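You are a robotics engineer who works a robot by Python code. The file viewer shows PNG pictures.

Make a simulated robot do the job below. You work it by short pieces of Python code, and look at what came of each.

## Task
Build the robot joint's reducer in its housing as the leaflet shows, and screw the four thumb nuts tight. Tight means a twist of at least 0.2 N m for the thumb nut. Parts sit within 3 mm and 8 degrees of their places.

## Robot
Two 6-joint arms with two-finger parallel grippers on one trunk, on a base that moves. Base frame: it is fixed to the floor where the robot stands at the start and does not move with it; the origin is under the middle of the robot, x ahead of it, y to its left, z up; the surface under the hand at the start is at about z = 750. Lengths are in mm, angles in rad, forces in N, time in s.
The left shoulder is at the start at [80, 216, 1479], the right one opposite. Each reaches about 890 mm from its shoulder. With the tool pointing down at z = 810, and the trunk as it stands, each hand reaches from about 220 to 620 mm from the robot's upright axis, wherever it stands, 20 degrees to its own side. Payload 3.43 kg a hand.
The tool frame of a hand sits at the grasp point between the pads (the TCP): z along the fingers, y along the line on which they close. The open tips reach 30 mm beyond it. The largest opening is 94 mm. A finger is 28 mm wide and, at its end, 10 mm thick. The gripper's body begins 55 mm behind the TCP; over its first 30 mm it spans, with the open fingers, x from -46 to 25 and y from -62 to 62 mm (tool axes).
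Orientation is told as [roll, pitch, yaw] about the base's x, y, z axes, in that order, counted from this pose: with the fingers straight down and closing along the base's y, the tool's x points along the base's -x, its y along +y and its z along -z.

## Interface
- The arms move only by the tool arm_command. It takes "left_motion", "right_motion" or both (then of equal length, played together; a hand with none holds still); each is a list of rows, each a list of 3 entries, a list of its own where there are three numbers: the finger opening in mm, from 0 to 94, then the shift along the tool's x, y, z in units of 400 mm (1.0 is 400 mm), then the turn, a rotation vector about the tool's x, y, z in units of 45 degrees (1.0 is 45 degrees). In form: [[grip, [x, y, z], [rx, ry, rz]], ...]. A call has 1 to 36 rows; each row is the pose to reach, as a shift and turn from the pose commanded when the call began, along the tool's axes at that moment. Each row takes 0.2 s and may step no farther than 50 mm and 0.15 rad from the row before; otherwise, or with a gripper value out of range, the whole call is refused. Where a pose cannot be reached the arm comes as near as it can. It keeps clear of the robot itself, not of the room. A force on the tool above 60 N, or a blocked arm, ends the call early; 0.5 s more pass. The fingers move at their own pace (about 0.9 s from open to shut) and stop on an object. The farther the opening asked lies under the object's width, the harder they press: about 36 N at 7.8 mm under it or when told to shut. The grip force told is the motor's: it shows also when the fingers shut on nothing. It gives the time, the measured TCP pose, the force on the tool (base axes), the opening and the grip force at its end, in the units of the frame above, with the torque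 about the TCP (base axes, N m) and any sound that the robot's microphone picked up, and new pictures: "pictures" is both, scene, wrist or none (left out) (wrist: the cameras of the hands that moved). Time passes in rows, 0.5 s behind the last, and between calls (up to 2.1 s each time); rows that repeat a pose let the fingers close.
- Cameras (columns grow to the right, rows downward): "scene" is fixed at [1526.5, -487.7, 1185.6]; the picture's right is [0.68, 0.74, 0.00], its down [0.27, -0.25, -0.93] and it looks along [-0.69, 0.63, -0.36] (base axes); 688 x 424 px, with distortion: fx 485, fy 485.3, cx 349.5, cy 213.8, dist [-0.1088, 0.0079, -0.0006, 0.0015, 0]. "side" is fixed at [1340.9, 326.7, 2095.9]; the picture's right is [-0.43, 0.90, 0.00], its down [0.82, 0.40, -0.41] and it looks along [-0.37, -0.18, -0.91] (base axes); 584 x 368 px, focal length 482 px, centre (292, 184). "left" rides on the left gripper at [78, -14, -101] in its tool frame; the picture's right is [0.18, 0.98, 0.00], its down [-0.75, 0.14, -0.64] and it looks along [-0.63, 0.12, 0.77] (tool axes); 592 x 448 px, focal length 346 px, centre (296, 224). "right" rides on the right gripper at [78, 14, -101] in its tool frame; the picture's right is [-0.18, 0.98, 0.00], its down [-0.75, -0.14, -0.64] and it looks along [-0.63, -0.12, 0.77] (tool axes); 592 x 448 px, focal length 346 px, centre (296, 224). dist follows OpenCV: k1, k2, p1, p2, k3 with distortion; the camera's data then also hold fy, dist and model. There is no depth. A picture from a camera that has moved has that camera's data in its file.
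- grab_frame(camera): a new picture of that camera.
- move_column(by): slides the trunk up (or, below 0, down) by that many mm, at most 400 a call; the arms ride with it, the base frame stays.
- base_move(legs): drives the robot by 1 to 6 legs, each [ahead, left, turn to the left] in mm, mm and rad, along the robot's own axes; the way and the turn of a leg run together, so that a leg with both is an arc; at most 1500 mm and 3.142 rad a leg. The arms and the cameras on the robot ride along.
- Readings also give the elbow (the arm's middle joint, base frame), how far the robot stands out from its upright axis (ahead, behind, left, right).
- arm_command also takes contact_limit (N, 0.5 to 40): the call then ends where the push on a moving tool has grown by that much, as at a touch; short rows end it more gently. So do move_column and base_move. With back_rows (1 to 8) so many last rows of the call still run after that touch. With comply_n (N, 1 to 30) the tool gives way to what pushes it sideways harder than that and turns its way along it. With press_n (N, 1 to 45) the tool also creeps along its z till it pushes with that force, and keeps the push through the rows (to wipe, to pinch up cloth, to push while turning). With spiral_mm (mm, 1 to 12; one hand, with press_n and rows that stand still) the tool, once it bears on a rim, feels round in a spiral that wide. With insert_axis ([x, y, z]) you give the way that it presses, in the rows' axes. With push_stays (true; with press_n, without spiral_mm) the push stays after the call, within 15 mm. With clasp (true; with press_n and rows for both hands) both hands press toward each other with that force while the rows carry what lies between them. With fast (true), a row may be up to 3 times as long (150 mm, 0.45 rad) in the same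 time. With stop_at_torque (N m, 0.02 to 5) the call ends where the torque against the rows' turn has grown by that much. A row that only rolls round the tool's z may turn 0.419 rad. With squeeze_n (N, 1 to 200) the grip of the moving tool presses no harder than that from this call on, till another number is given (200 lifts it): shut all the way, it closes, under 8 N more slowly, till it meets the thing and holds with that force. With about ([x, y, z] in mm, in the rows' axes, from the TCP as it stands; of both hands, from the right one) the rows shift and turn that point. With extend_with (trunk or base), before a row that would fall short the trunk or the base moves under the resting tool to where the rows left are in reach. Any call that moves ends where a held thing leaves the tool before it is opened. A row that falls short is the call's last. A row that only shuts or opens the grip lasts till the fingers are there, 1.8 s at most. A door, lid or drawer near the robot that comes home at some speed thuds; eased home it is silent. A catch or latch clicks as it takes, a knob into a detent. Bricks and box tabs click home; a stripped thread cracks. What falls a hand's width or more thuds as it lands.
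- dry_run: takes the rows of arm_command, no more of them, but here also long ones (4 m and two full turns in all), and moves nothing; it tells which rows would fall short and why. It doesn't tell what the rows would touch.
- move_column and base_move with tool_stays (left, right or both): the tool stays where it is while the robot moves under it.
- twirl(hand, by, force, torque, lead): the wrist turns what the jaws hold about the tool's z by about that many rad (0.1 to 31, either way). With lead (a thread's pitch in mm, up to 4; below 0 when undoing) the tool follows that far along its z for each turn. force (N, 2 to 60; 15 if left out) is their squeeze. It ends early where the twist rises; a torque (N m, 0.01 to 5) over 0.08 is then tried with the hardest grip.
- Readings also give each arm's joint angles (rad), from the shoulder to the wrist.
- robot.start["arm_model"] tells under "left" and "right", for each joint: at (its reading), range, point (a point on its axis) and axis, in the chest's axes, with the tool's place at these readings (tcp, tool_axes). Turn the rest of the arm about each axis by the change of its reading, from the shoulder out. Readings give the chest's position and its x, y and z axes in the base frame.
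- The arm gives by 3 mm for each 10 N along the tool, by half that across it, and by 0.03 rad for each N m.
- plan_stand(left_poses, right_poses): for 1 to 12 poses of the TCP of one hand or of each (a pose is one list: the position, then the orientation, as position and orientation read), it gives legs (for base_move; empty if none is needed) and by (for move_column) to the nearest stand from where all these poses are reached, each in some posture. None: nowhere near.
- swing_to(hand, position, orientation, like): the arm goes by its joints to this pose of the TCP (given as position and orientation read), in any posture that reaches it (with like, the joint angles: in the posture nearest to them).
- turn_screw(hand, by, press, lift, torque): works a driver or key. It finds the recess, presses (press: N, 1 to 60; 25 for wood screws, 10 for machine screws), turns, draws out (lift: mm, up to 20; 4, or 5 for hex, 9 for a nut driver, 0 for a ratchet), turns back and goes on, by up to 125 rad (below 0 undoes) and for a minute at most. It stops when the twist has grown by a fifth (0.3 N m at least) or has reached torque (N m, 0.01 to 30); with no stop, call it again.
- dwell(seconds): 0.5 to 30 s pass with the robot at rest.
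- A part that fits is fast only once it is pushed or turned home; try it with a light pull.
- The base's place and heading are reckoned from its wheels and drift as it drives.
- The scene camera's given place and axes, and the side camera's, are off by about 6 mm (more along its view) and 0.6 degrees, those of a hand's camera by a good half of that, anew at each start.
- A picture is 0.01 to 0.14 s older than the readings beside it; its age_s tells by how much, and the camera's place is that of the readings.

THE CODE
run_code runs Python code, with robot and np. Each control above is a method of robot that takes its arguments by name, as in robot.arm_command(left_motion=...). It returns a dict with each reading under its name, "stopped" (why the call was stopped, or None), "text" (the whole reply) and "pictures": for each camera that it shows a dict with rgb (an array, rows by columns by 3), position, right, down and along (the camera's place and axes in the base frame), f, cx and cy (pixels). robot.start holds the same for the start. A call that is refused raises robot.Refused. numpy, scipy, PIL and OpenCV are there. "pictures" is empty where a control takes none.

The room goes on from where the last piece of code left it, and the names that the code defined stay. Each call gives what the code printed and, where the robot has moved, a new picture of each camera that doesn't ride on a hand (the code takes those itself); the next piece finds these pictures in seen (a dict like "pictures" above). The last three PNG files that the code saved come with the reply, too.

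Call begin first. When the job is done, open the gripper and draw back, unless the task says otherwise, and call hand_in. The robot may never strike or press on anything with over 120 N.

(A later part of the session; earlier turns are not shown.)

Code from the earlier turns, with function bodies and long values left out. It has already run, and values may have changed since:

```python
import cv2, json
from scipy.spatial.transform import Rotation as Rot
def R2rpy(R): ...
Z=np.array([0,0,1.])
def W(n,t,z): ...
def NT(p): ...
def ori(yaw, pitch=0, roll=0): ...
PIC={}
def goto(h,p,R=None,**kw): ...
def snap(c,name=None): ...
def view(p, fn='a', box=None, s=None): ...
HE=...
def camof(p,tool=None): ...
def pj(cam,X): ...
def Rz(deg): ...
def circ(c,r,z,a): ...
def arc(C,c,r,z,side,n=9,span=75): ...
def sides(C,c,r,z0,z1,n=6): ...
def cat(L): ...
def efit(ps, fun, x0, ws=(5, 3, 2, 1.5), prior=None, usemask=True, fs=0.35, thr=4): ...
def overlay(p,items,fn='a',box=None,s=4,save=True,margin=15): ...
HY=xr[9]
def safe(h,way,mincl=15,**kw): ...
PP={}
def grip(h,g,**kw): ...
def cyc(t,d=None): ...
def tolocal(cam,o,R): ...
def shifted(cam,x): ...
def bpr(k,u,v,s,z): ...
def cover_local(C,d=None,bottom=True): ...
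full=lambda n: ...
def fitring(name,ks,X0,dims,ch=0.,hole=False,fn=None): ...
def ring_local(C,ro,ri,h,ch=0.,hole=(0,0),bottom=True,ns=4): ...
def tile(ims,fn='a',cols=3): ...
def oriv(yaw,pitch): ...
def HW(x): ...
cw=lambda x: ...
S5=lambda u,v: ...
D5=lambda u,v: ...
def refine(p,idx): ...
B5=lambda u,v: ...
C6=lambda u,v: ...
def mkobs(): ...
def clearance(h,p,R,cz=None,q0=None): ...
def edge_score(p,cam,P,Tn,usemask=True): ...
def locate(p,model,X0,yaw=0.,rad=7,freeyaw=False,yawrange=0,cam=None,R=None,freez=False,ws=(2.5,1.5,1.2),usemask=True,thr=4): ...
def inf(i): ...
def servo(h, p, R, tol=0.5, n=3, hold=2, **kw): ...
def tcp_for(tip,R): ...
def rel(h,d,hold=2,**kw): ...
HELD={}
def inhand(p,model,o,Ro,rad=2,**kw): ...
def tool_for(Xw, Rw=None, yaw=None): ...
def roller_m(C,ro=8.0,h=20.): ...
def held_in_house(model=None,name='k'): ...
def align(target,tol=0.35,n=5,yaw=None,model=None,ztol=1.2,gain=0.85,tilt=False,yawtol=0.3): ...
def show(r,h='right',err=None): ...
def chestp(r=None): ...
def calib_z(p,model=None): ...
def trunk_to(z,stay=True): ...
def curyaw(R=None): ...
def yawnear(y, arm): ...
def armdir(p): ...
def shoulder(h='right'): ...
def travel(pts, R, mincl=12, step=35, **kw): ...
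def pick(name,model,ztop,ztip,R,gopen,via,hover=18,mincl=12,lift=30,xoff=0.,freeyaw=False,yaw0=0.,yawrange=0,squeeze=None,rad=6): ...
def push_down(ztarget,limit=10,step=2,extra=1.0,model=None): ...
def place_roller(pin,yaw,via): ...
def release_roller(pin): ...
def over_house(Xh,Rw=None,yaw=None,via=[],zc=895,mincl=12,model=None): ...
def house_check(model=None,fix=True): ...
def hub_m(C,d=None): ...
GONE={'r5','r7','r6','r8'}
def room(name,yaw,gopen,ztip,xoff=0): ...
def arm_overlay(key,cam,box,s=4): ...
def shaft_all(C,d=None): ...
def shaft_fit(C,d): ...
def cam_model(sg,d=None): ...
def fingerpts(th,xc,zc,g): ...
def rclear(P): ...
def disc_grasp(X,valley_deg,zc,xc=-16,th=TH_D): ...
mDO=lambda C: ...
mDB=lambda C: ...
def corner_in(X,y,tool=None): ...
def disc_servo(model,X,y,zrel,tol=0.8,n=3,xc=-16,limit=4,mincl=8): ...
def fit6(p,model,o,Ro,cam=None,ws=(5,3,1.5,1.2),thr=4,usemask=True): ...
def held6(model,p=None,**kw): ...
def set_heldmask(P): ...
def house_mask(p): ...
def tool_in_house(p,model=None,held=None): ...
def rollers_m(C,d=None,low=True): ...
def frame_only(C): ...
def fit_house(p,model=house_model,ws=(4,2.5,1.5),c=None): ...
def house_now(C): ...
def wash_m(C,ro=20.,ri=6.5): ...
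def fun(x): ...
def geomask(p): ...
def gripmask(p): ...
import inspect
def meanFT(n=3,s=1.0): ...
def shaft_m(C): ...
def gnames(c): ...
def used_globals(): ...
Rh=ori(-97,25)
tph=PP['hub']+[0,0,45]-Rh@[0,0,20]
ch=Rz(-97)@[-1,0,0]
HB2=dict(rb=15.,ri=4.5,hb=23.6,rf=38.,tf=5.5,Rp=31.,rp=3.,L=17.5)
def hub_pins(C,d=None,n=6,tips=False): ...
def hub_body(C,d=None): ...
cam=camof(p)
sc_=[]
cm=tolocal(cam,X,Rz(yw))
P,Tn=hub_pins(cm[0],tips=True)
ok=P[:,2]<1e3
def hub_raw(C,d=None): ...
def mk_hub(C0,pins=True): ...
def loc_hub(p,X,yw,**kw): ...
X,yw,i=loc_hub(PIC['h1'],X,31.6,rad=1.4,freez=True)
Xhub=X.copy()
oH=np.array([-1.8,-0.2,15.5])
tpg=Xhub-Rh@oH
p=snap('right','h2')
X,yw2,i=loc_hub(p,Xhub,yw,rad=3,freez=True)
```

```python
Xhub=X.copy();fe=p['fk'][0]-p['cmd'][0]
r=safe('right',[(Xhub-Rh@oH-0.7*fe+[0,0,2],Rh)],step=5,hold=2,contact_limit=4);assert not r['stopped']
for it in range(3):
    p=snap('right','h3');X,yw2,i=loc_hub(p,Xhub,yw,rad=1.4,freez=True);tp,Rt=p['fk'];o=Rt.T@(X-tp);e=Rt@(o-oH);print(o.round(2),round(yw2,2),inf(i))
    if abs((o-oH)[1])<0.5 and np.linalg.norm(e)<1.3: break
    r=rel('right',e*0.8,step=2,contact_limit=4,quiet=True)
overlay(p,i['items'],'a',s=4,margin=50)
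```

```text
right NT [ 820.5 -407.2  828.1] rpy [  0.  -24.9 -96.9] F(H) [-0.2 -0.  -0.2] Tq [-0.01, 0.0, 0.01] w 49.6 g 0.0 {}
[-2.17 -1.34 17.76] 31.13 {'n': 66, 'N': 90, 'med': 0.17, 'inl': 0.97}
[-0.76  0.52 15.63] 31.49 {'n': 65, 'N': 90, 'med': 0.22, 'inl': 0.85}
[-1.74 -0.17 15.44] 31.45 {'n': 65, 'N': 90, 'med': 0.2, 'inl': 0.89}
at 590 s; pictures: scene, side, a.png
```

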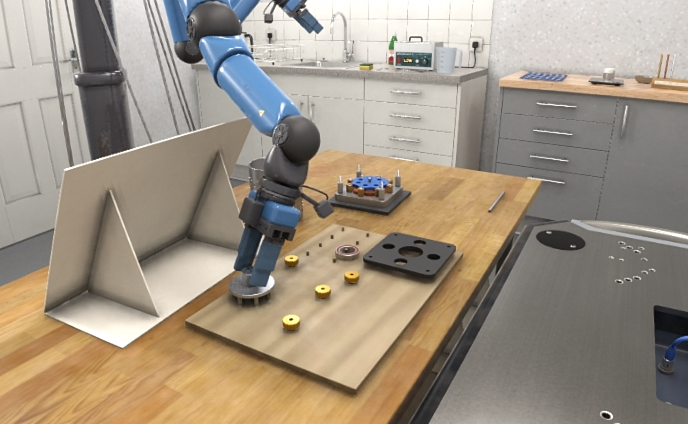

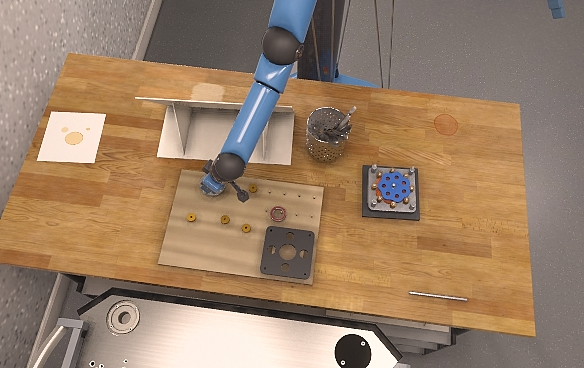

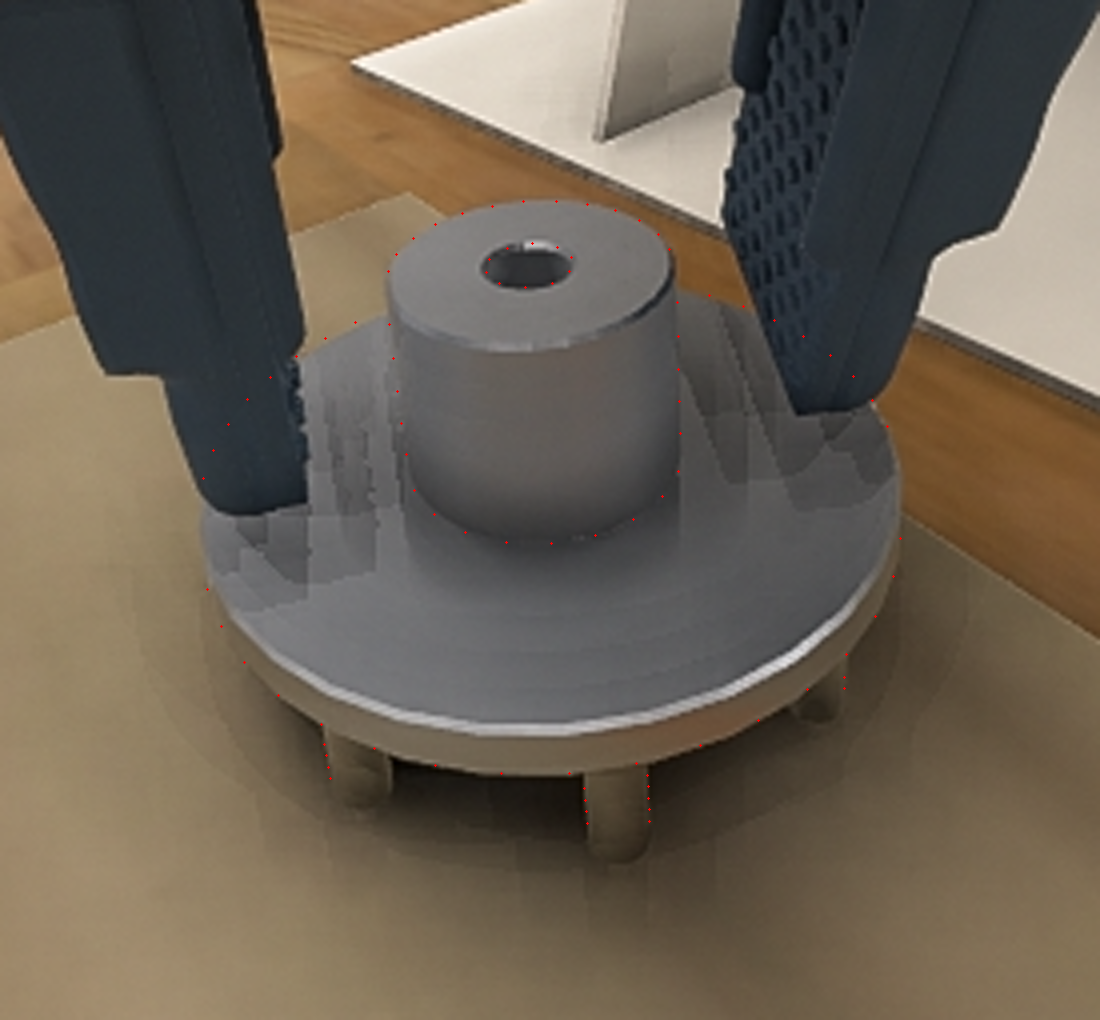

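```python
HELD.update(o=o.copy(),R=Rt.T@Rz(yw2))
r=grip('right',0);show(r)
r=rel('right',[0,0,40],step=6);GONE.add('hub')
mH=mk_hub(tolocal(HE['right'],HELD['o'],HELD['R'])[0])
i=held6(mH);print(i['sd'].round(2))
overlay(PIC['k'],i['items'],'a',s=5,margin=25)
```

```text
right NT [ 818.1 -407.9  825.7] rpy [ -0.1 -24.9 -96.8] F(H) [0.1 0.2 0.4] Tq [0.0, 0.03, -0.02] w 28.8 g 36.2 {}
right NT [ 819.5 -407.3  865.8] rpy [ -0.1 -24.9 -96.8] F(H) [ 0.3 -0.1 -1.4] Tq [0.04, -0.01, 0.0] w 28.8 g 36.1 {}
 in hand [-1.75 -0.01 16.03] turned [-0.04  0.82 -0.48] corner [  5.25   6.78 -19.23] {'n': 55, 'N': 90, 'med': 0.16, 'inl': 0.91}
[0.14 0.18 0.14 0.28 0.3  0.26]
at 593 s; pictures: scene, side, a.png
```

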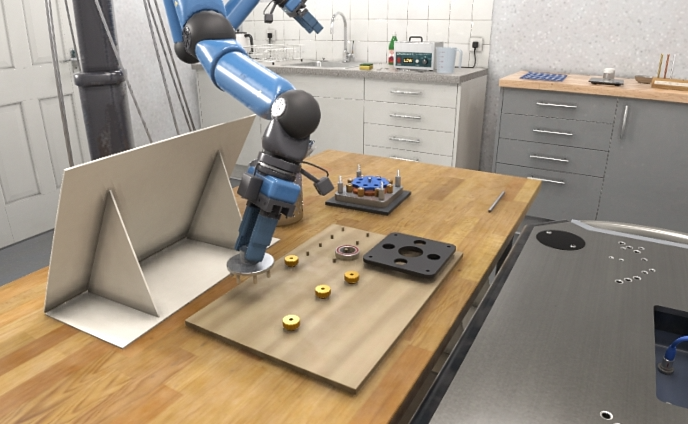

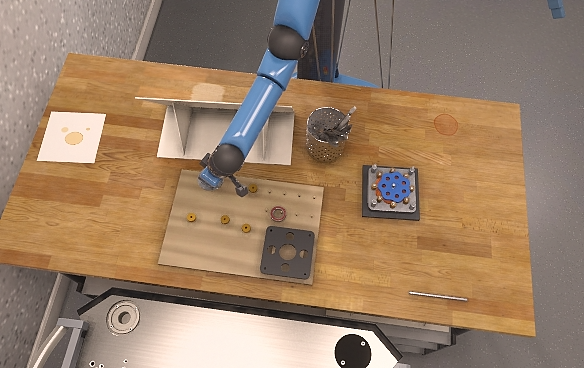

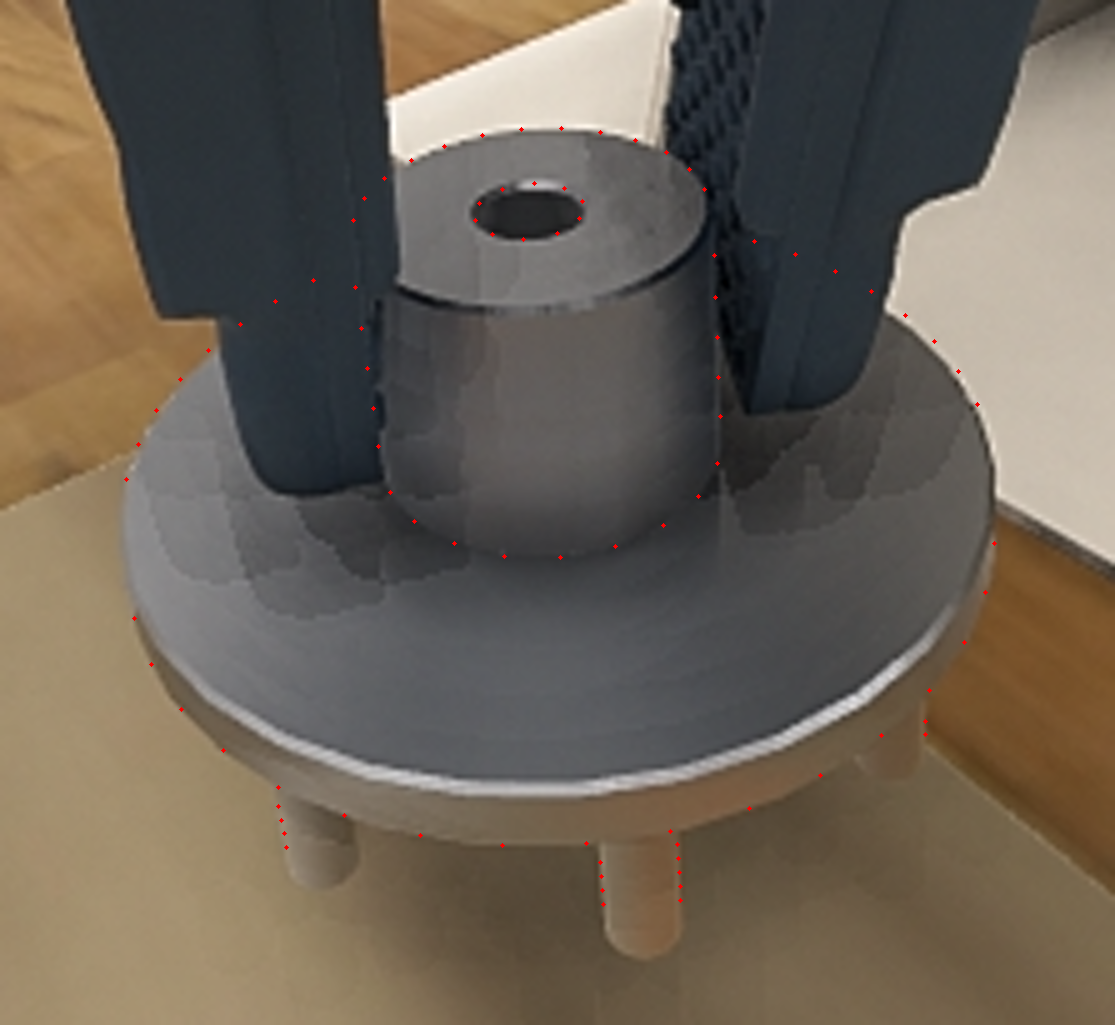

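```python
psH=[PIC[k] for k in('h0','h1','h2','h3')]
ms=[mk_hub(tolocal(camof(q_),Xhub,Rz(31.3))[0]) for q_ in psH]
keys=['rb','ri','hb','rf','tf','rp']
X0s=[loc_hub(q_,Xhub,31.3,rad=2,freez=True)[0] for q_ in psH]
def funH(x):
    d=dict(HB2);d.update({k:HB2[k]+v for k,v in zip(keys,x[:6])});out=[]
    for j,(q_,m) in enumerate(zip(psH,ms)):
        cm=tolocal(camof(q_),X0s[j]+x[7+3*j:10+3*j],Rz(31.3+x[6]));out.append((cm,*m(cm[0],d)))
    return out
def priorH(x):
    Xs=np.array(X0s)+x[7:].reshape(-1,3);return np.r_[((Xs-Xs.mean(0))/0.3*0.4).ravel(),x[:6]*0.3]
x,info=efit(psH,funH,np.zeros(19),ws=(2,1.5,1.2),prior=priorH,thr=3);print({k:round(HB2[k]+v,2) for k,v in zip(keys,x)},31.3+x[6],inf(info),info['sd'][:7].round(2))
print([NT(a).round(2) for a in np.array(X0s)+x[7:].reshape(-1,3)])
HB2.update({k:HB2[k]+v for k,v in zip(keys,x)})
q_=PIC['h3'];tp,Rt=q_['fk'];o3=Rt.T@(X0s[3]+x[16:19]-tp);R3=Rt.T@Rz(31.3+x[6])
a,b,i=fit6(q_,mH,o3,R3,ws=(2,1.5,1.2),thr=3);print('pre',o3.round(2),a.round(2),np.degrees(Rot.from_matrix(R3.T@b).as_rotvec()).round(2),inf(i))
HELD.update(o=o3,R=R3);i=held6(mH,PIC['k'],ws=(3,2,1.5,1.2),thr=3)
```

```text
{'rb': np.float64(14.85), 'ri': np.float64(4.89), 'hb': np.float64(23.91), 'rf': np.float64(37.73), 'tf': np.float64(5.85), 'rp': np.float64(3.05)} 31.171552631642548 {'n': 283, 'N': 350, 'med': 0.17, 'inl': 0.97} [0.08 0.07 0.17 0.18 0.24 0.06 0.14]
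[array([ 814.16, -414.88,  812.2 ]), array([ 815.08, -415.28,  812.69]), array([ 814.94, -415.44,  812.64]), array([ 814.4 , -415.15,  812.56])]
pre [-1.82 -0.26 15.32] [-1.86 -0.12 15.37] [ 0.28  0.43 -0.31] {'n': 70, 'N': 90, 'med': 0.13, 'inl': 1.0}
 in hand [-1.86 -0.14 15.85] turned [ 0.3  -0.06 -0.04] corner [  5.08   6.59 -19.56] {'n': 59, 'N': 90, 'med': 0.13, 'inl': 0.98}
at 593 s; pictures: none, as the robot has not moved
```

```python
o,Ro,i=inhand(PIC['k'],mH,HELD['o'],R3,rad=0,freez=True,thr=3);print(o.round(2),inf(i));HELD.update(o=o,R=R3)
def cyl_hull(c,r,z0,z1): 
    A=np.vstack([circ(c,r,z0,full(24))[0],circ(c,r,z1,full(24))[0]]);q=pj(HE['right'],A@HELD['R'].T+HELD['o']);return A[cv2.convexHull(q.astype(np.float32),returnPoints=False)[:,0]]
set_heldmask([cyl_hull([0,0],38,-24,-30),cyl_hull([0,0],15,0,-24)]+[cyl_hull(31*np.array([np.cos(a),np.sin(a)]),3,-30,-47) for a in full(7)])
yH=-90+3*360/7
tp,R=tool_for(HW([0,0,105]),Rz(HY+yH));print(R2rpy(R),NT(tp),clearance('right',tp,R))
r=travel([W(860,-400,900),W(880,-260,925),W(880,-20,925),tp+[0,0,15]],R,mincl=12)
r=goto('right',tp,R,hold=2)
held6(mH,ws=(3,2,1.5,1.2),thr=3)
house_check()
X,Ro,info,p=held_in_house();print(X.round(2),inf(info))
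overlay(p,[(p['cmH'],*house_now(p['cmH'][0]))],'a',s=2,box=(0,0,592,448))
```

```text
[-1.78 -0.24 15.8 ] {'n': 57, 'N': 90, 'med': 0.14, 'inl': 0.95}
[-0.002 -0.435 -0.731] [756.925 123.344 900.054] (np.float64(0.0), {'upper': 168, 'fore': 132, 'wrist': 166, 'hand': 93, 'cam': 224}, array([-0.026,  0.321,  0.   ,  1.158, -0.407, -1.633,  1.927]))
right NT [758.6 122.1 902.1] rpy [ -0.2 -25.  -41.9] F(H) [ 0.1 -0.1 -1.4] Tq [-0.03, 0.03, -0.01] w 28.8 g 36.3 {}
 in hand [-1.93 -0.21 16.06] turned [ 0.01  0.3  -0.07] corner [  5.35   6.77 -19.33] {'n': 61, 'N': 90, 'med': 0.1, 'inl': 0.98}
 house check [-0.1 -0.1 -0.8] {'n': 130, 'N': 428, 'med': 0.26, 'inl': 0.81}
[  1.79  -1.66 106.11] {'n': 131, 'N': 428, 'med': 0.26, 'inl': 0.81}
at 598 s; pictures: scene, side, a.png
```

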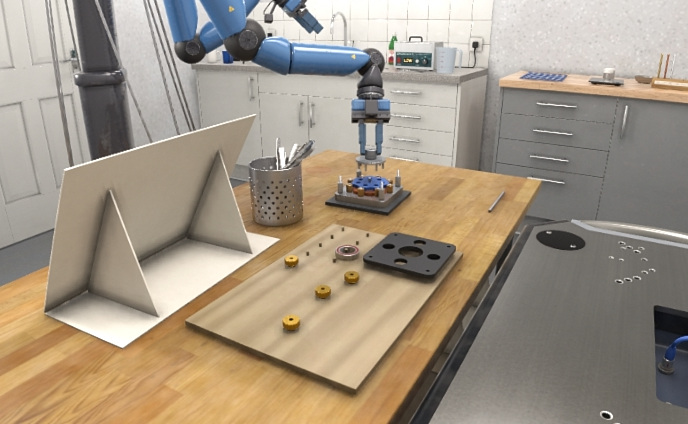

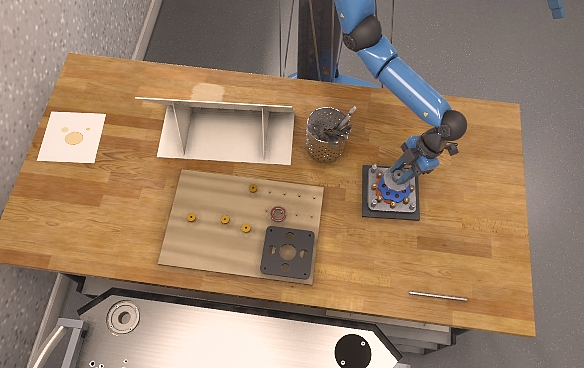

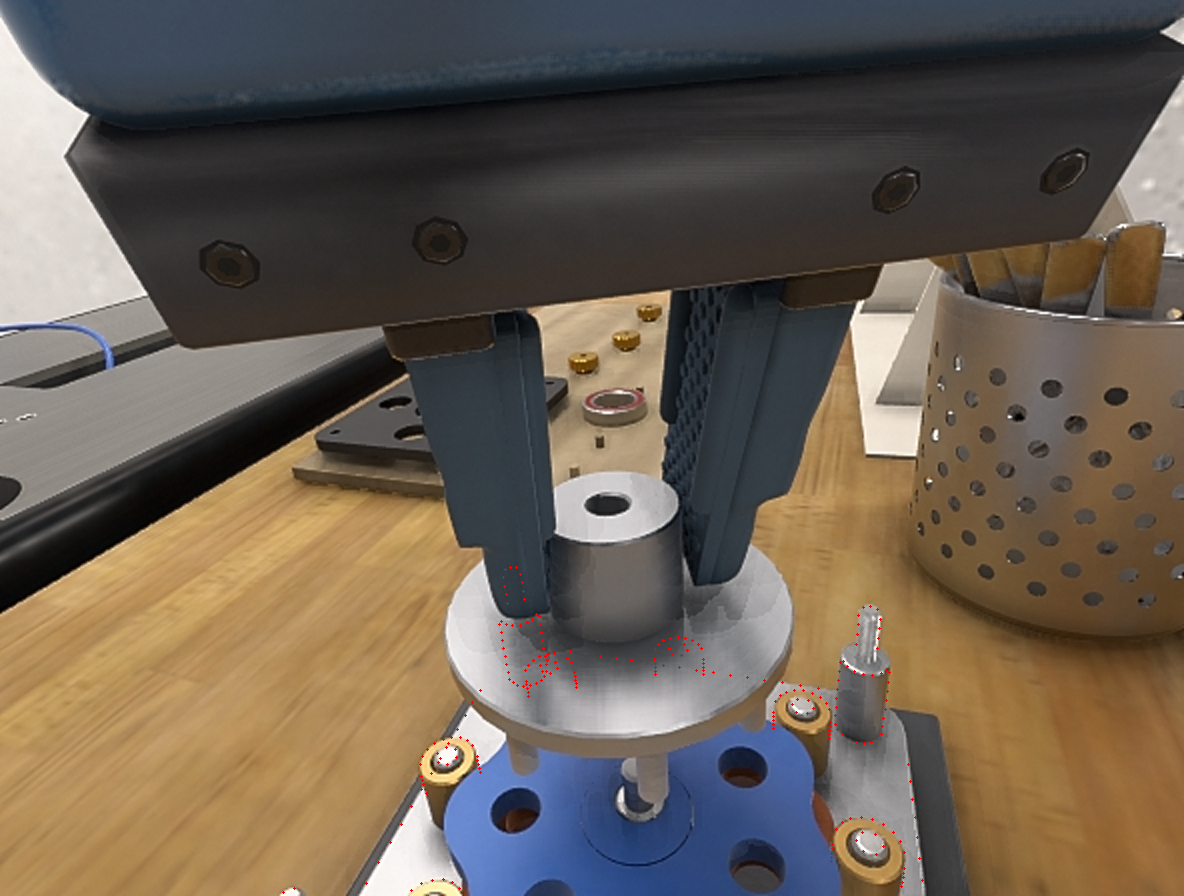

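```python
r=rel('right',Rz(HY)@[-1.5,1.6,-34],step=5,contact_limit=4);assert not r['stopped']
held6(mH,ws=(3,2,1.5,1.2),thr=3)
align([0,0.3,70],yaw=yH,tol=0.3,gain=0.55,yawtol=0.3,n=8)
p=PIC['k'];cmh=tolocal(HE['right'],HELD['o'],HELD['R'])
holes=cat([circ(np.array([0,3])+31*np.array([np.cos(a),np.sin(a)]),6.45,19.5,full(12)) for a in full(7)-np.pi/2])
overlay(p,[(p['cmH'],*holes),(cmh,*mH(cmh[0]))],'a',s=4,box=(170,220,460,448))
```

```text
right NT [755.4 124.4 867.6] rpy [ -0.1 -25.  -41.9] F(H) [ 0.2 -0.1 -1.5] Tq [0.04, 0.05, 0.0] w 28.8 g 35.5 {}
 in hand [-1.84 -0.23 15.92] turned [ 0.09 -0.17 -0.07] corner [  5.21   6.63 -19.45] {'n': 63, 'N': 90, 'med': 0.12, 'inl': 0.98}
  e [ 1.72 -0.02 -0.44] eyaw 0.08 tilt [0.4  0.39] {'n': 168, 'N': 428, 'med': 0.31, 'inl': 0.74}
  e [ 0.24 -0.42  0.16] eyaw 0.14 tilt [0.44 0.27] {'n': 163, 'N': 428, 'med': 0.32, 'inl': 0.8}
  e [ 0.29 -0.53 -0.08] eyaw 0.02 tilt [0.34 0.32] {'n': 169, 'N': 428, 'med': 0.31, 'inl': 0.76}
  e [ 0.04 -0.66 -0.18] eyaw 0.07 tilt [0.42 0.33] {'n': 166, 'N': 428, 'med': 0.24, 'inl': 0.78}
  e [-0.74  0.13 -0.41] eyaw 0.11 tilt [0.61 0.35] {'n': 160, 'N': 428, 'med': 0.28, 'inl': 0.81}
  e [0.1  0.44 0.28] eyaw -0.43 tilt [0.49 0.35] {'n': 169, 'N': 428, 'med': 0.32, 'inl': 0.78}
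  e [ 0.26 -0.5   0.02] eyaw 0.06 tilt [0.39 0.29] {'n': 171, 'N': 428, 'med': 0.3, 'inl': 0.77}
  e [ 0.24 -0.43  0.04] eyaw 0.06 tilt [0.41 0.29] {'n': 171, 'N': 428, 'med': 0.26, 'inl': 0.77}
  e [-0.55  0.5   0.75] eyaw 0.10 tilt [0.42 0.2 ] {'n': 166, 'N': 428, 'med': 0.34, 'inl': 0.73}
at 607 s; pictures: scene, side, a.png
```

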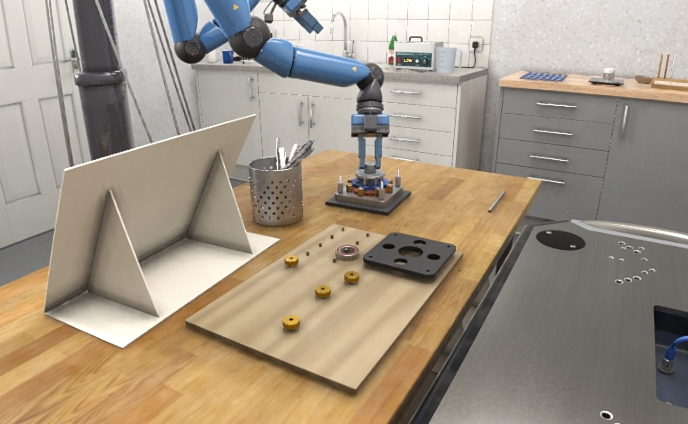

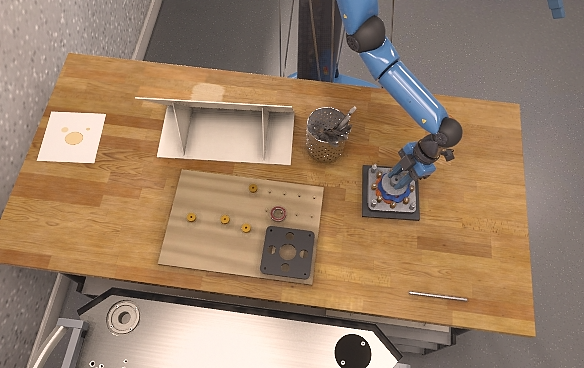

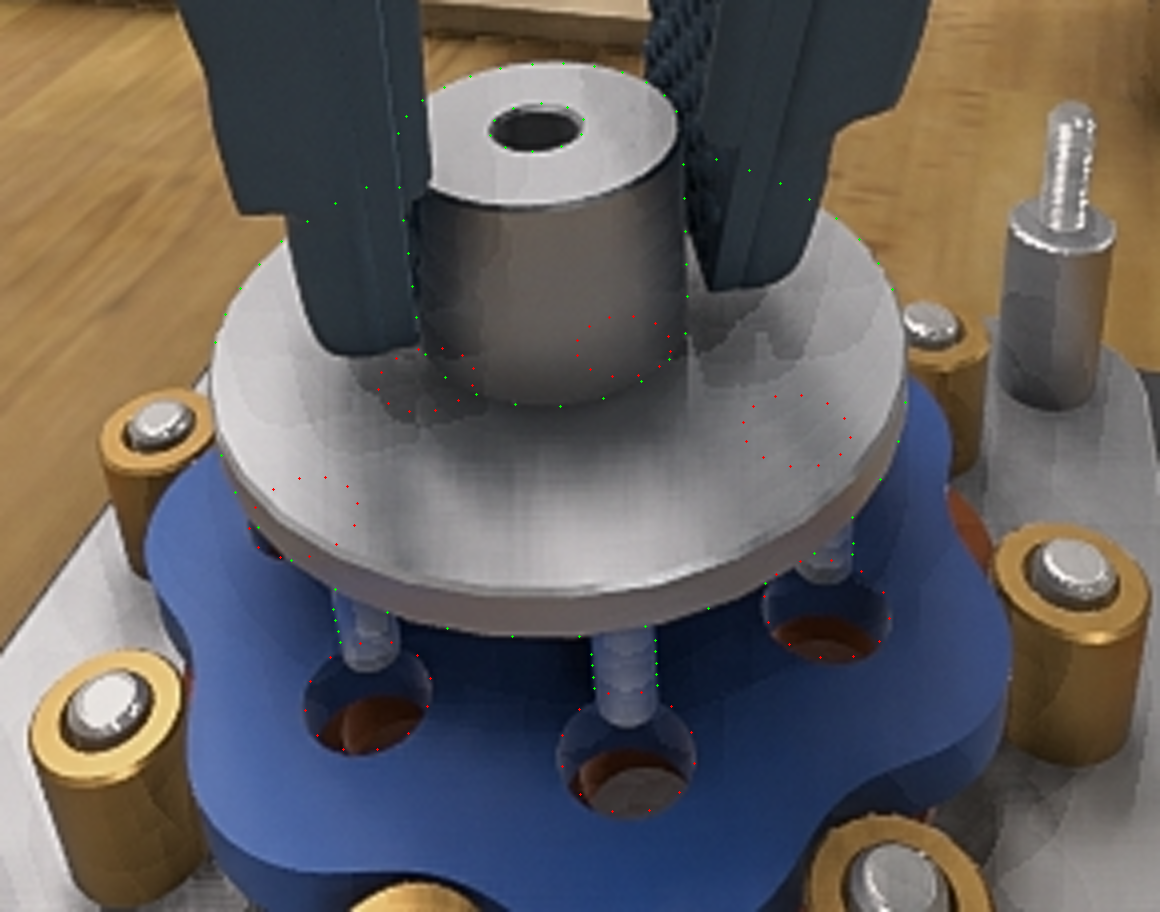

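```python
align([0,0.5,69],yaw=yH,tol=0.6,gain=0.6,yawtol=0.4,n=2,tilt=True)
X,r=push_down(63.5,limit=3,extra=0,step=1);print(r['stopped'])
if not r['stopped']:
    align([0,0.0,63.5],yaw=yH,tol=0.4,gain=0.5,yawtol=0.35,n=4)
p=PIC['k'];view(p,'a',(170,220,460,448),4)
```

```text
e [-0.55  0.7  -0.25] eyaw 0.10 tilt [0.41 0.2 ] {'n': 166, 'N': 428, 'med': 0.34, 'inl': 0.72}
  e [ 0.19  1.11 -0.47] eyaw 0.10 tilt [-0.02 -0.02] {'n': 165, 'N': 428, 'med': 0.27, 'inl': 0.78}
  e [-0.16 -0.89 -0.15] eyaw -0.02 tilt [-0.08  0.11] {'n': 171, 'N': 428, 'med': 0.26, 'inl': 0.78}
right NT [757.9 125.6 860.7] rpy [ -0.1 -24.4 -41.9] F(H) [-0.3 -0.7 -0.8] Tq [0.02, 0.01, 0.0] w 28.8 g 35.8 {}
 now [ 0.75  1.81 64.02] {'n': 193, 'N': 428, 'med': 0.29, 'inl': 0.7}
None
  e [-0.49 -2.18 -0.12] eyaw 0.03 tilt [-0.18 -0.  ] {'n': 191, 'N': 428, 'med': 0.32, 'inl': 0.73}
  e [-0.08  0.75  0.23] eyaw -0.45 tilt [0.02 0.02] {'n': 170, 'N': 428, 'med': 0.37, 'inl': 0.75}
  e [-0.49  0.54 -0.1 ] eyaw 0.00 tilt [-0.12 -0.05] {'n': 182, 'N': 428, 'med': 0.33, 'inl': 0.75}
  e [-0.06  1.4   0.32] eyaw 0.00 tilt [-0.7  -0.45] {'n': 192, 'N': 428, 'med': 0.29, 'inl': 0.7}
  e [ 0.18 -0.08  0.34] eyaw 0.07 tilt [ 0.01 -0.06] {'n': 179, 'N': 428, 'med': 0.28, 'inl': 0.8}
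at 613 s; pictures: scene, side, a.png
```

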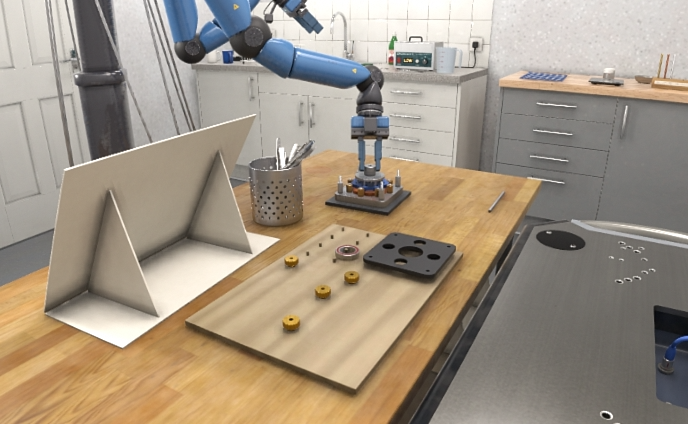

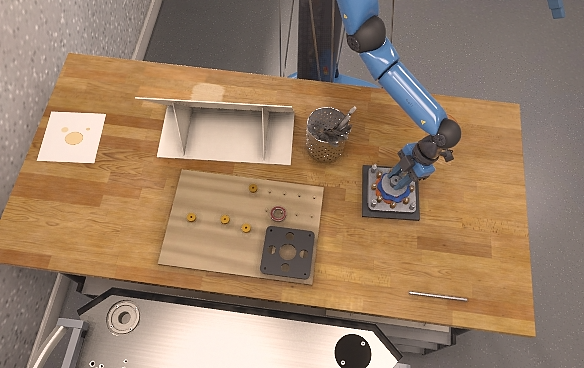

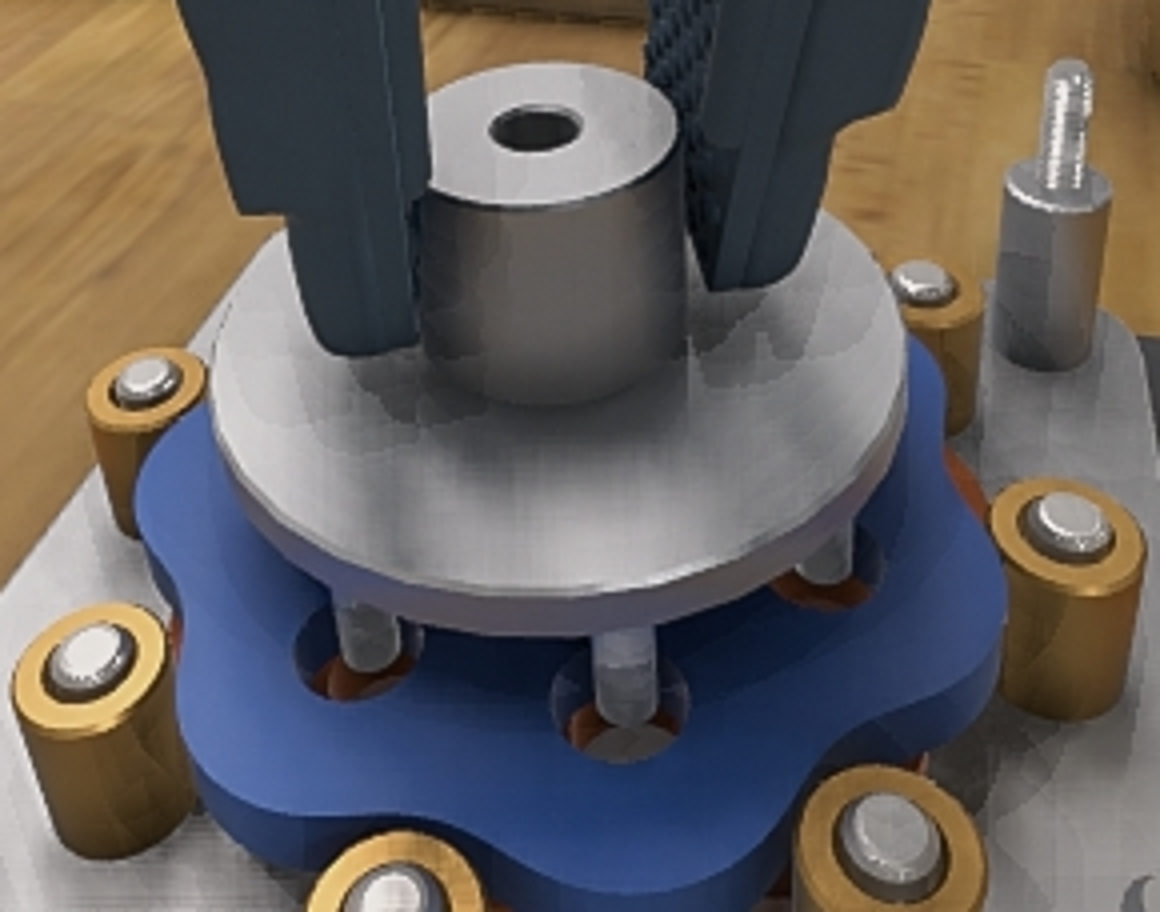

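```python
X,r=push_down(48.5,limit=4,extra=0,step=0.8);print(r['stopped'])
held6(mH,PIC['k'],ws=(3,2,1.5,1.2),thr=3)
p=PIC['k'];view(p,'a',(170,220,460,448),4)
```

```text
right NT [756.5 123.2 846.6] rpy [ -0.1 -24.6 -41.9] F(H) [ 2.8 -1.1  1.5] Tq [-0.04, -0.18, 0.07] w 28.8 g 36.3 {}
 now [-0.43 -0.27 49.85] {'n': 225, 'N': 428, 'med': 0.35, 'inl': 0.74}
None
 in hand [-1.8  -0.18 15.86] turned [0.05 0.05 0.09] corner [  5.16   6.58 -19.48] {'n': 51, 'N': 90, 'med': 0.11, 'inl': 0.96}
at 618 s; pictures: scene, side, a.png
```

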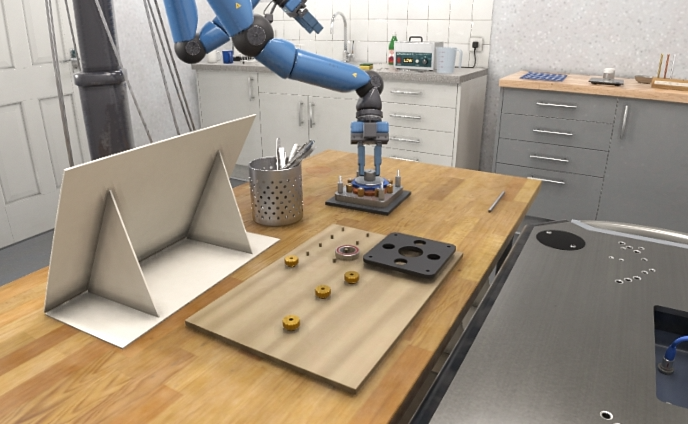

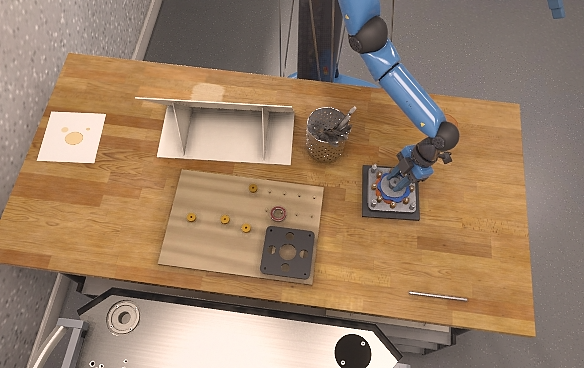

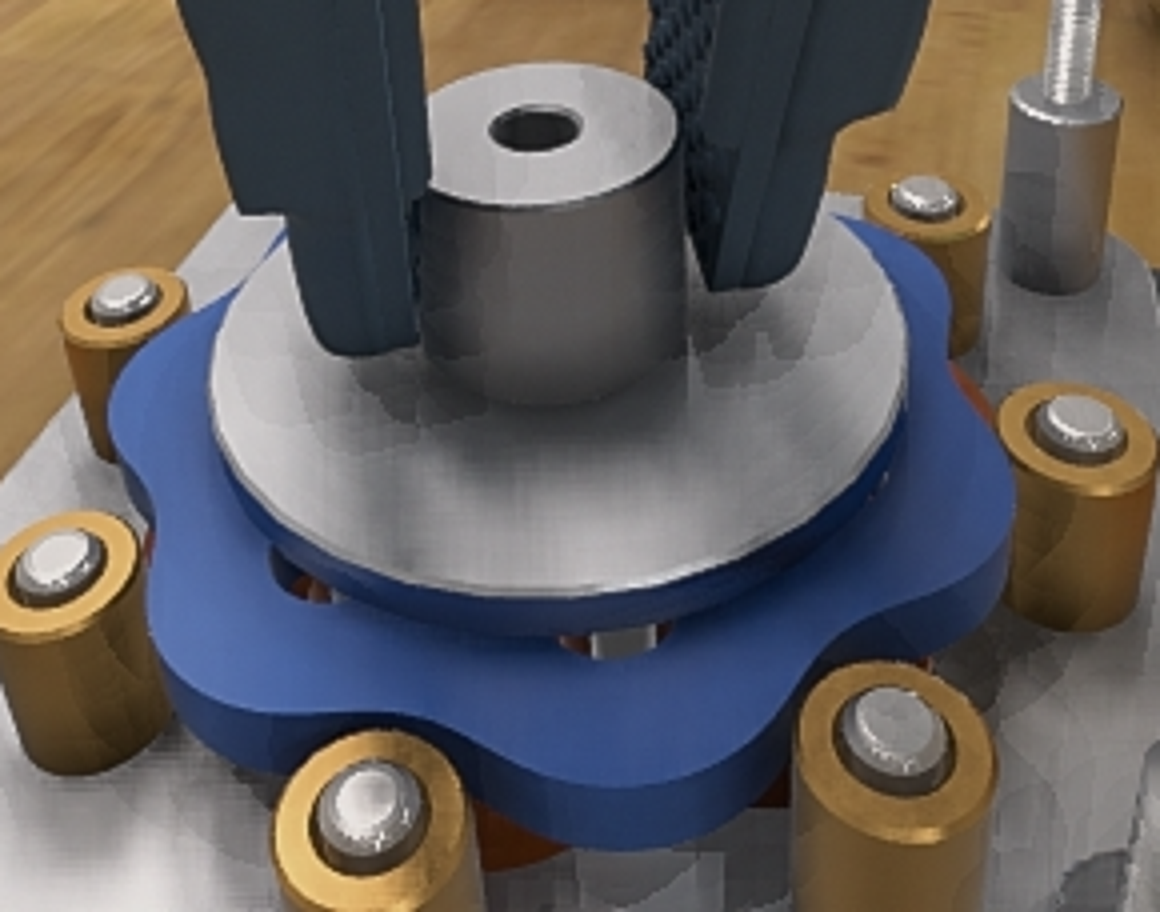

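```python
r=rel('right',Rz(HY)@[0.5,-0.2,0.0],quiet=False)
r=grip('right',46);show(r);set_heldmask(None)
r=rel('right',[0,0,35],step=5,contact_limit=5);assert not r['stopped']
p=snap('right','k');tpH,RtH,cm,info=tool_in_house(p);print(inf(info))
m=mk_hub(tolocal(cm,np.array([0,0,49.8]),Rz(yH))[0],pins=False)
o,Ro,i=fit6(p,m,np.array([0,0,49.8]),Rz(yH),cam=cm,ws=(3,2,1.5));print(o.round(2),np.degrees(np.cross(Ro[:,2],Z)).round(2),inf(i))
view(p,'a',(130,150,530,448),3)
```

```text
right NT [756.7 123.5 846.5] rpy [  0.  -24.6 -41.9] F(H) [2.1 0.  1.1] Tq [-0.02, -0.12, 0.02] w 28.8 g 35.4 {}
right NT [756.8 123.6 845.9] rpy [ -0.1 -24.6 -41.8] F(H) [0.7 0.2 0.8] Tq [0.01, -0.01, 0.04] w 45.9 g 0.1 {}
right NT [757.4 122.4 881.6] rpy [ -0.1 -24.6 -41.9] F(H) [0.2 0.3 0.2] Tq [-0.02, 0.0, 0.02] w 45.9 g 0.0 {}
{'n': 240, 'N': 428, 'med': 0.27, 'inl': 0.8}
[-0.52 -0.09 49.57] [-0.16  0.24  0.  ] {'n': 67, 'N': 75, 'med': 0.14, 'inl': 0.99}
at 622 s; pictures: scene, side, a.png
```

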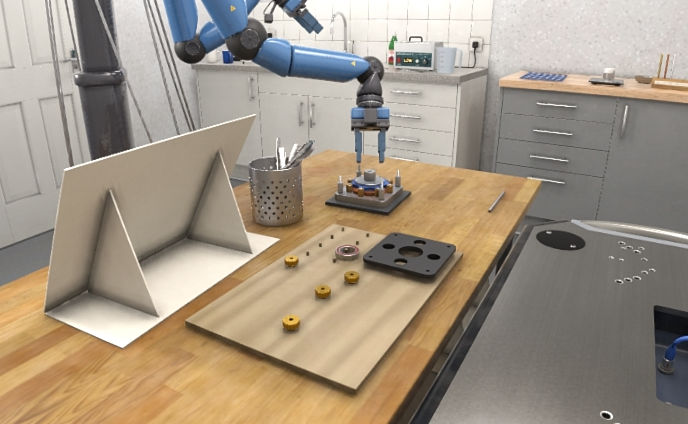

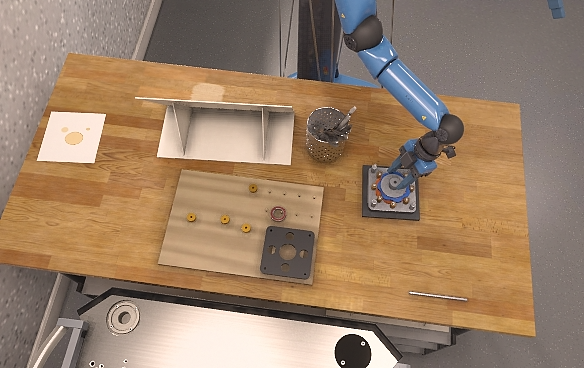

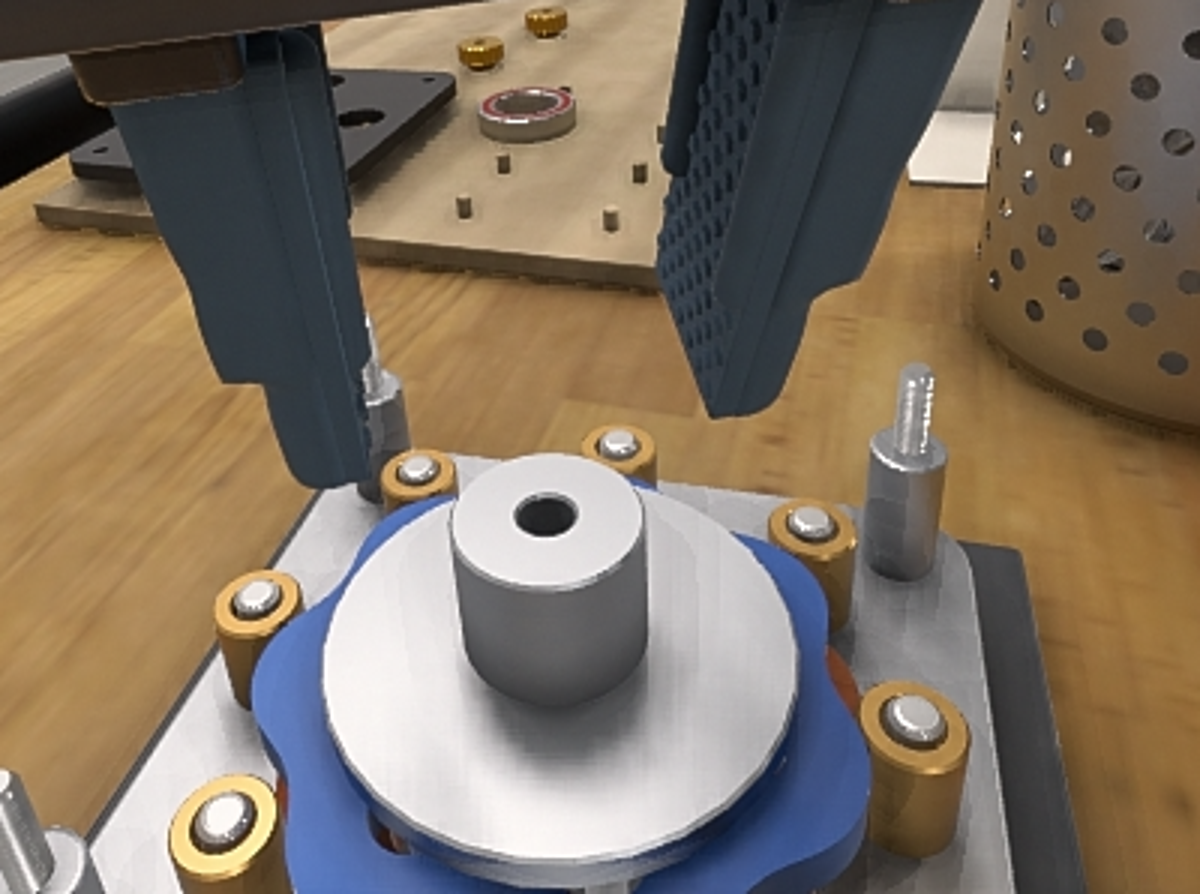

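```python
HUBX=o.copy()
PP['bear']=W(879,-209.7,772)
def cover_gap(c,yaw,gopen):
    R=ori(yaw);A=np.array([NT(c+R@[x,s*y,0]) for x in(-14,14) for y in(gopen/2,gopen/2+10.5) for s in(-1,1)])
    return round(921.5-A[:,0].max(),1)
for yaw in range(-120,121,10):
    R=ori(yaw);tp=tcp_for([*PP['bear'][:2],765],R)
    e,c,q=clearance('right',tp,R,1484,np.array([0.9,0.5,0,0.9,0,-1.4,0]))
    print(yaw,room('bear',yaw,56,765),cover_gap(PP['bear'],yaw,56),e,c)
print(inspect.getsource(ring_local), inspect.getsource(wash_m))
```

```text
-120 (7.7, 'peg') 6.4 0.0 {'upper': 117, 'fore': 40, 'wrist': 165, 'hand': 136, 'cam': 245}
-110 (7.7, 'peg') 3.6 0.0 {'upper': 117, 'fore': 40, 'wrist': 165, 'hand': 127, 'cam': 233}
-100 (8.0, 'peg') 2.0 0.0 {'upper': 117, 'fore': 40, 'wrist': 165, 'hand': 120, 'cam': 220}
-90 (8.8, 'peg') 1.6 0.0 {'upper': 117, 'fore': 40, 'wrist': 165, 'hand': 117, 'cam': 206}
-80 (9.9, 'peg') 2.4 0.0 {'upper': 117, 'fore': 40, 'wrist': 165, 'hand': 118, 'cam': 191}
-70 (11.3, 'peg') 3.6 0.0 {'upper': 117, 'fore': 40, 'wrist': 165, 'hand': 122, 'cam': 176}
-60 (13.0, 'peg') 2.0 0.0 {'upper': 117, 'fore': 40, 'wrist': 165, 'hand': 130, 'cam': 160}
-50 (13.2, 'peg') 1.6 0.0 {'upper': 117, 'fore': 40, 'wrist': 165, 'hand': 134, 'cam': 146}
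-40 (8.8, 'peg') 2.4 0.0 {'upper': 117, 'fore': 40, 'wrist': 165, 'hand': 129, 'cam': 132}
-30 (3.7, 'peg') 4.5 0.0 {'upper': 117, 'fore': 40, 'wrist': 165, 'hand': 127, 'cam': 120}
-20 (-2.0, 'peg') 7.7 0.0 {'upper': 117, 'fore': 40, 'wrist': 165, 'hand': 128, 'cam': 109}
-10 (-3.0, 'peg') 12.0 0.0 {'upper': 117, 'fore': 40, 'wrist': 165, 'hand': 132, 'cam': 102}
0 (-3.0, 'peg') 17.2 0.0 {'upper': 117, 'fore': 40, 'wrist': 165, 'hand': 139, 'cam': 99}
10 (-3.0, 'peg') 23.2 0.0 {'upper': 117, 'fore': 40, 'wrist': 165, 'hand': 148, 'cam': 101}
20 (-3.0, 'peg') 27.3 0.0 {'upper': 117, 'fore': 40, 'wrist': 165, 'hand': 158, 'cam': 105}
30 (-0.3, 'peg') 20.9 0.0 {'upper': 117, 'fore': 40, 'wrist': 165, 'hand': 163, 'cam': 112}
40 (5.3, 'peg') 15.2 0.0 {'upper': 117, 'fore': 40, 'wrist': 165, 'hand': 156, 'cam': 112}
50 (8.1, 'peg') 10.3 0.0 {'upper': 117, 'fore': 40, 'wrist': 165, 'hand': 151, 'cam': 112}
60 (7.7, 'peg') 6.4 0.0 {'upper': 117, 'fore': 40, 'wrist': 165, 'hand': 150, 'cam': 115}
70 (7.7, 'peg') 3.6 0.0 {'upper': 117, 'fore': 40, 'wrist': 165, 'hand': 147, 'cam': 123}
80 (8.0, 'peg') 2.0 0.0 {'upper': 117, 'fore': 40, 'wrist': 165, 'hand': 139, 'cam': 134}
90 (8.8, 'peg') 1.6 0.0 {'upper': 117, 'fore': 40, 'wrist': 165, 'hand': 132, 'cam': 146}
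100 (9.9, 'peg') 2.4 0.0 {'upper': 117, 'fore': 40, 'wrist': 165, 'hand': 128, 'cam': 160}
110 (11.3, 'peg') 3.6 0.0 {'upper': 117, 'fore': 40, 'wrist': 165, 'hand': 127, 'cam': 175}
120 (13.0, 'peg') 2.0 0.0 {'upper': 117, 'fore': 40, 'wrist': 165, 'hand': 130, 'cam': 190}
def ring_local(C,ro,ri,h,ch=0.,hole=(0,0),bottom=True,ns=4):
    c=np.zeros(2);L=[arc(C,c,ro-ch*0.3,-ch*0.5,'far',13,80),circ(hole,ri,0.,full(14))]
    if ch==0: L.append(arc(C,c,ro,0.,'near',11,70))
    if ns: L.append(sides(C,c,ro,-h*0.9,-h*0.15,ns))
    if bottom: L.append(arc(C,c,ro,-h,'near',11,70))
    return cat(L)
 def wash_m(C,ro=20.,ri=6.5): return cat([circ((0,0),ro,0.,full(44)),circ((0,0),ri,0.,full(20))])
at 622 s; pictures: none, as the robot has not moved
```

```python
Rb=ori(45)
rel('right',[0,0,30],quiet=True)
r=travel([W(870,0,915),tcp_for([*PP['bear'][:2],815],Rb)+[0,0,30]],Rb,g=58,mincl=15)
r=safe('right',[(tcp_for([*PP['bear'][:2],797],Rb),Rb)],step=12,hold=2)
p=snap('right','b0')
bear_m=lambda C:ring_local(C,23.5,15,9,ch=0.5)
X,y,i=locate(p,bear_m,PP['bear'],rad=5,freez=True);print(NT(X).round(1),inf(i))
overlay(p,i['items'],'a',s=7,margin=25)
```

```text
right NT [ 878.9 -209.9  827.7] rpy [ 0.   0.2 44.8] F(H) [ 0.  -0.6 -0.1] Tq [0.01, -0.04, -0.05] w 57.8 g 0.1 {}
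[ 879.5 -209.2  774.6] {'n': 31, 'N': 46, 'med': 0.2, 'inl': 0.84}
at 628 s; pictures: scene, side, a.png
```

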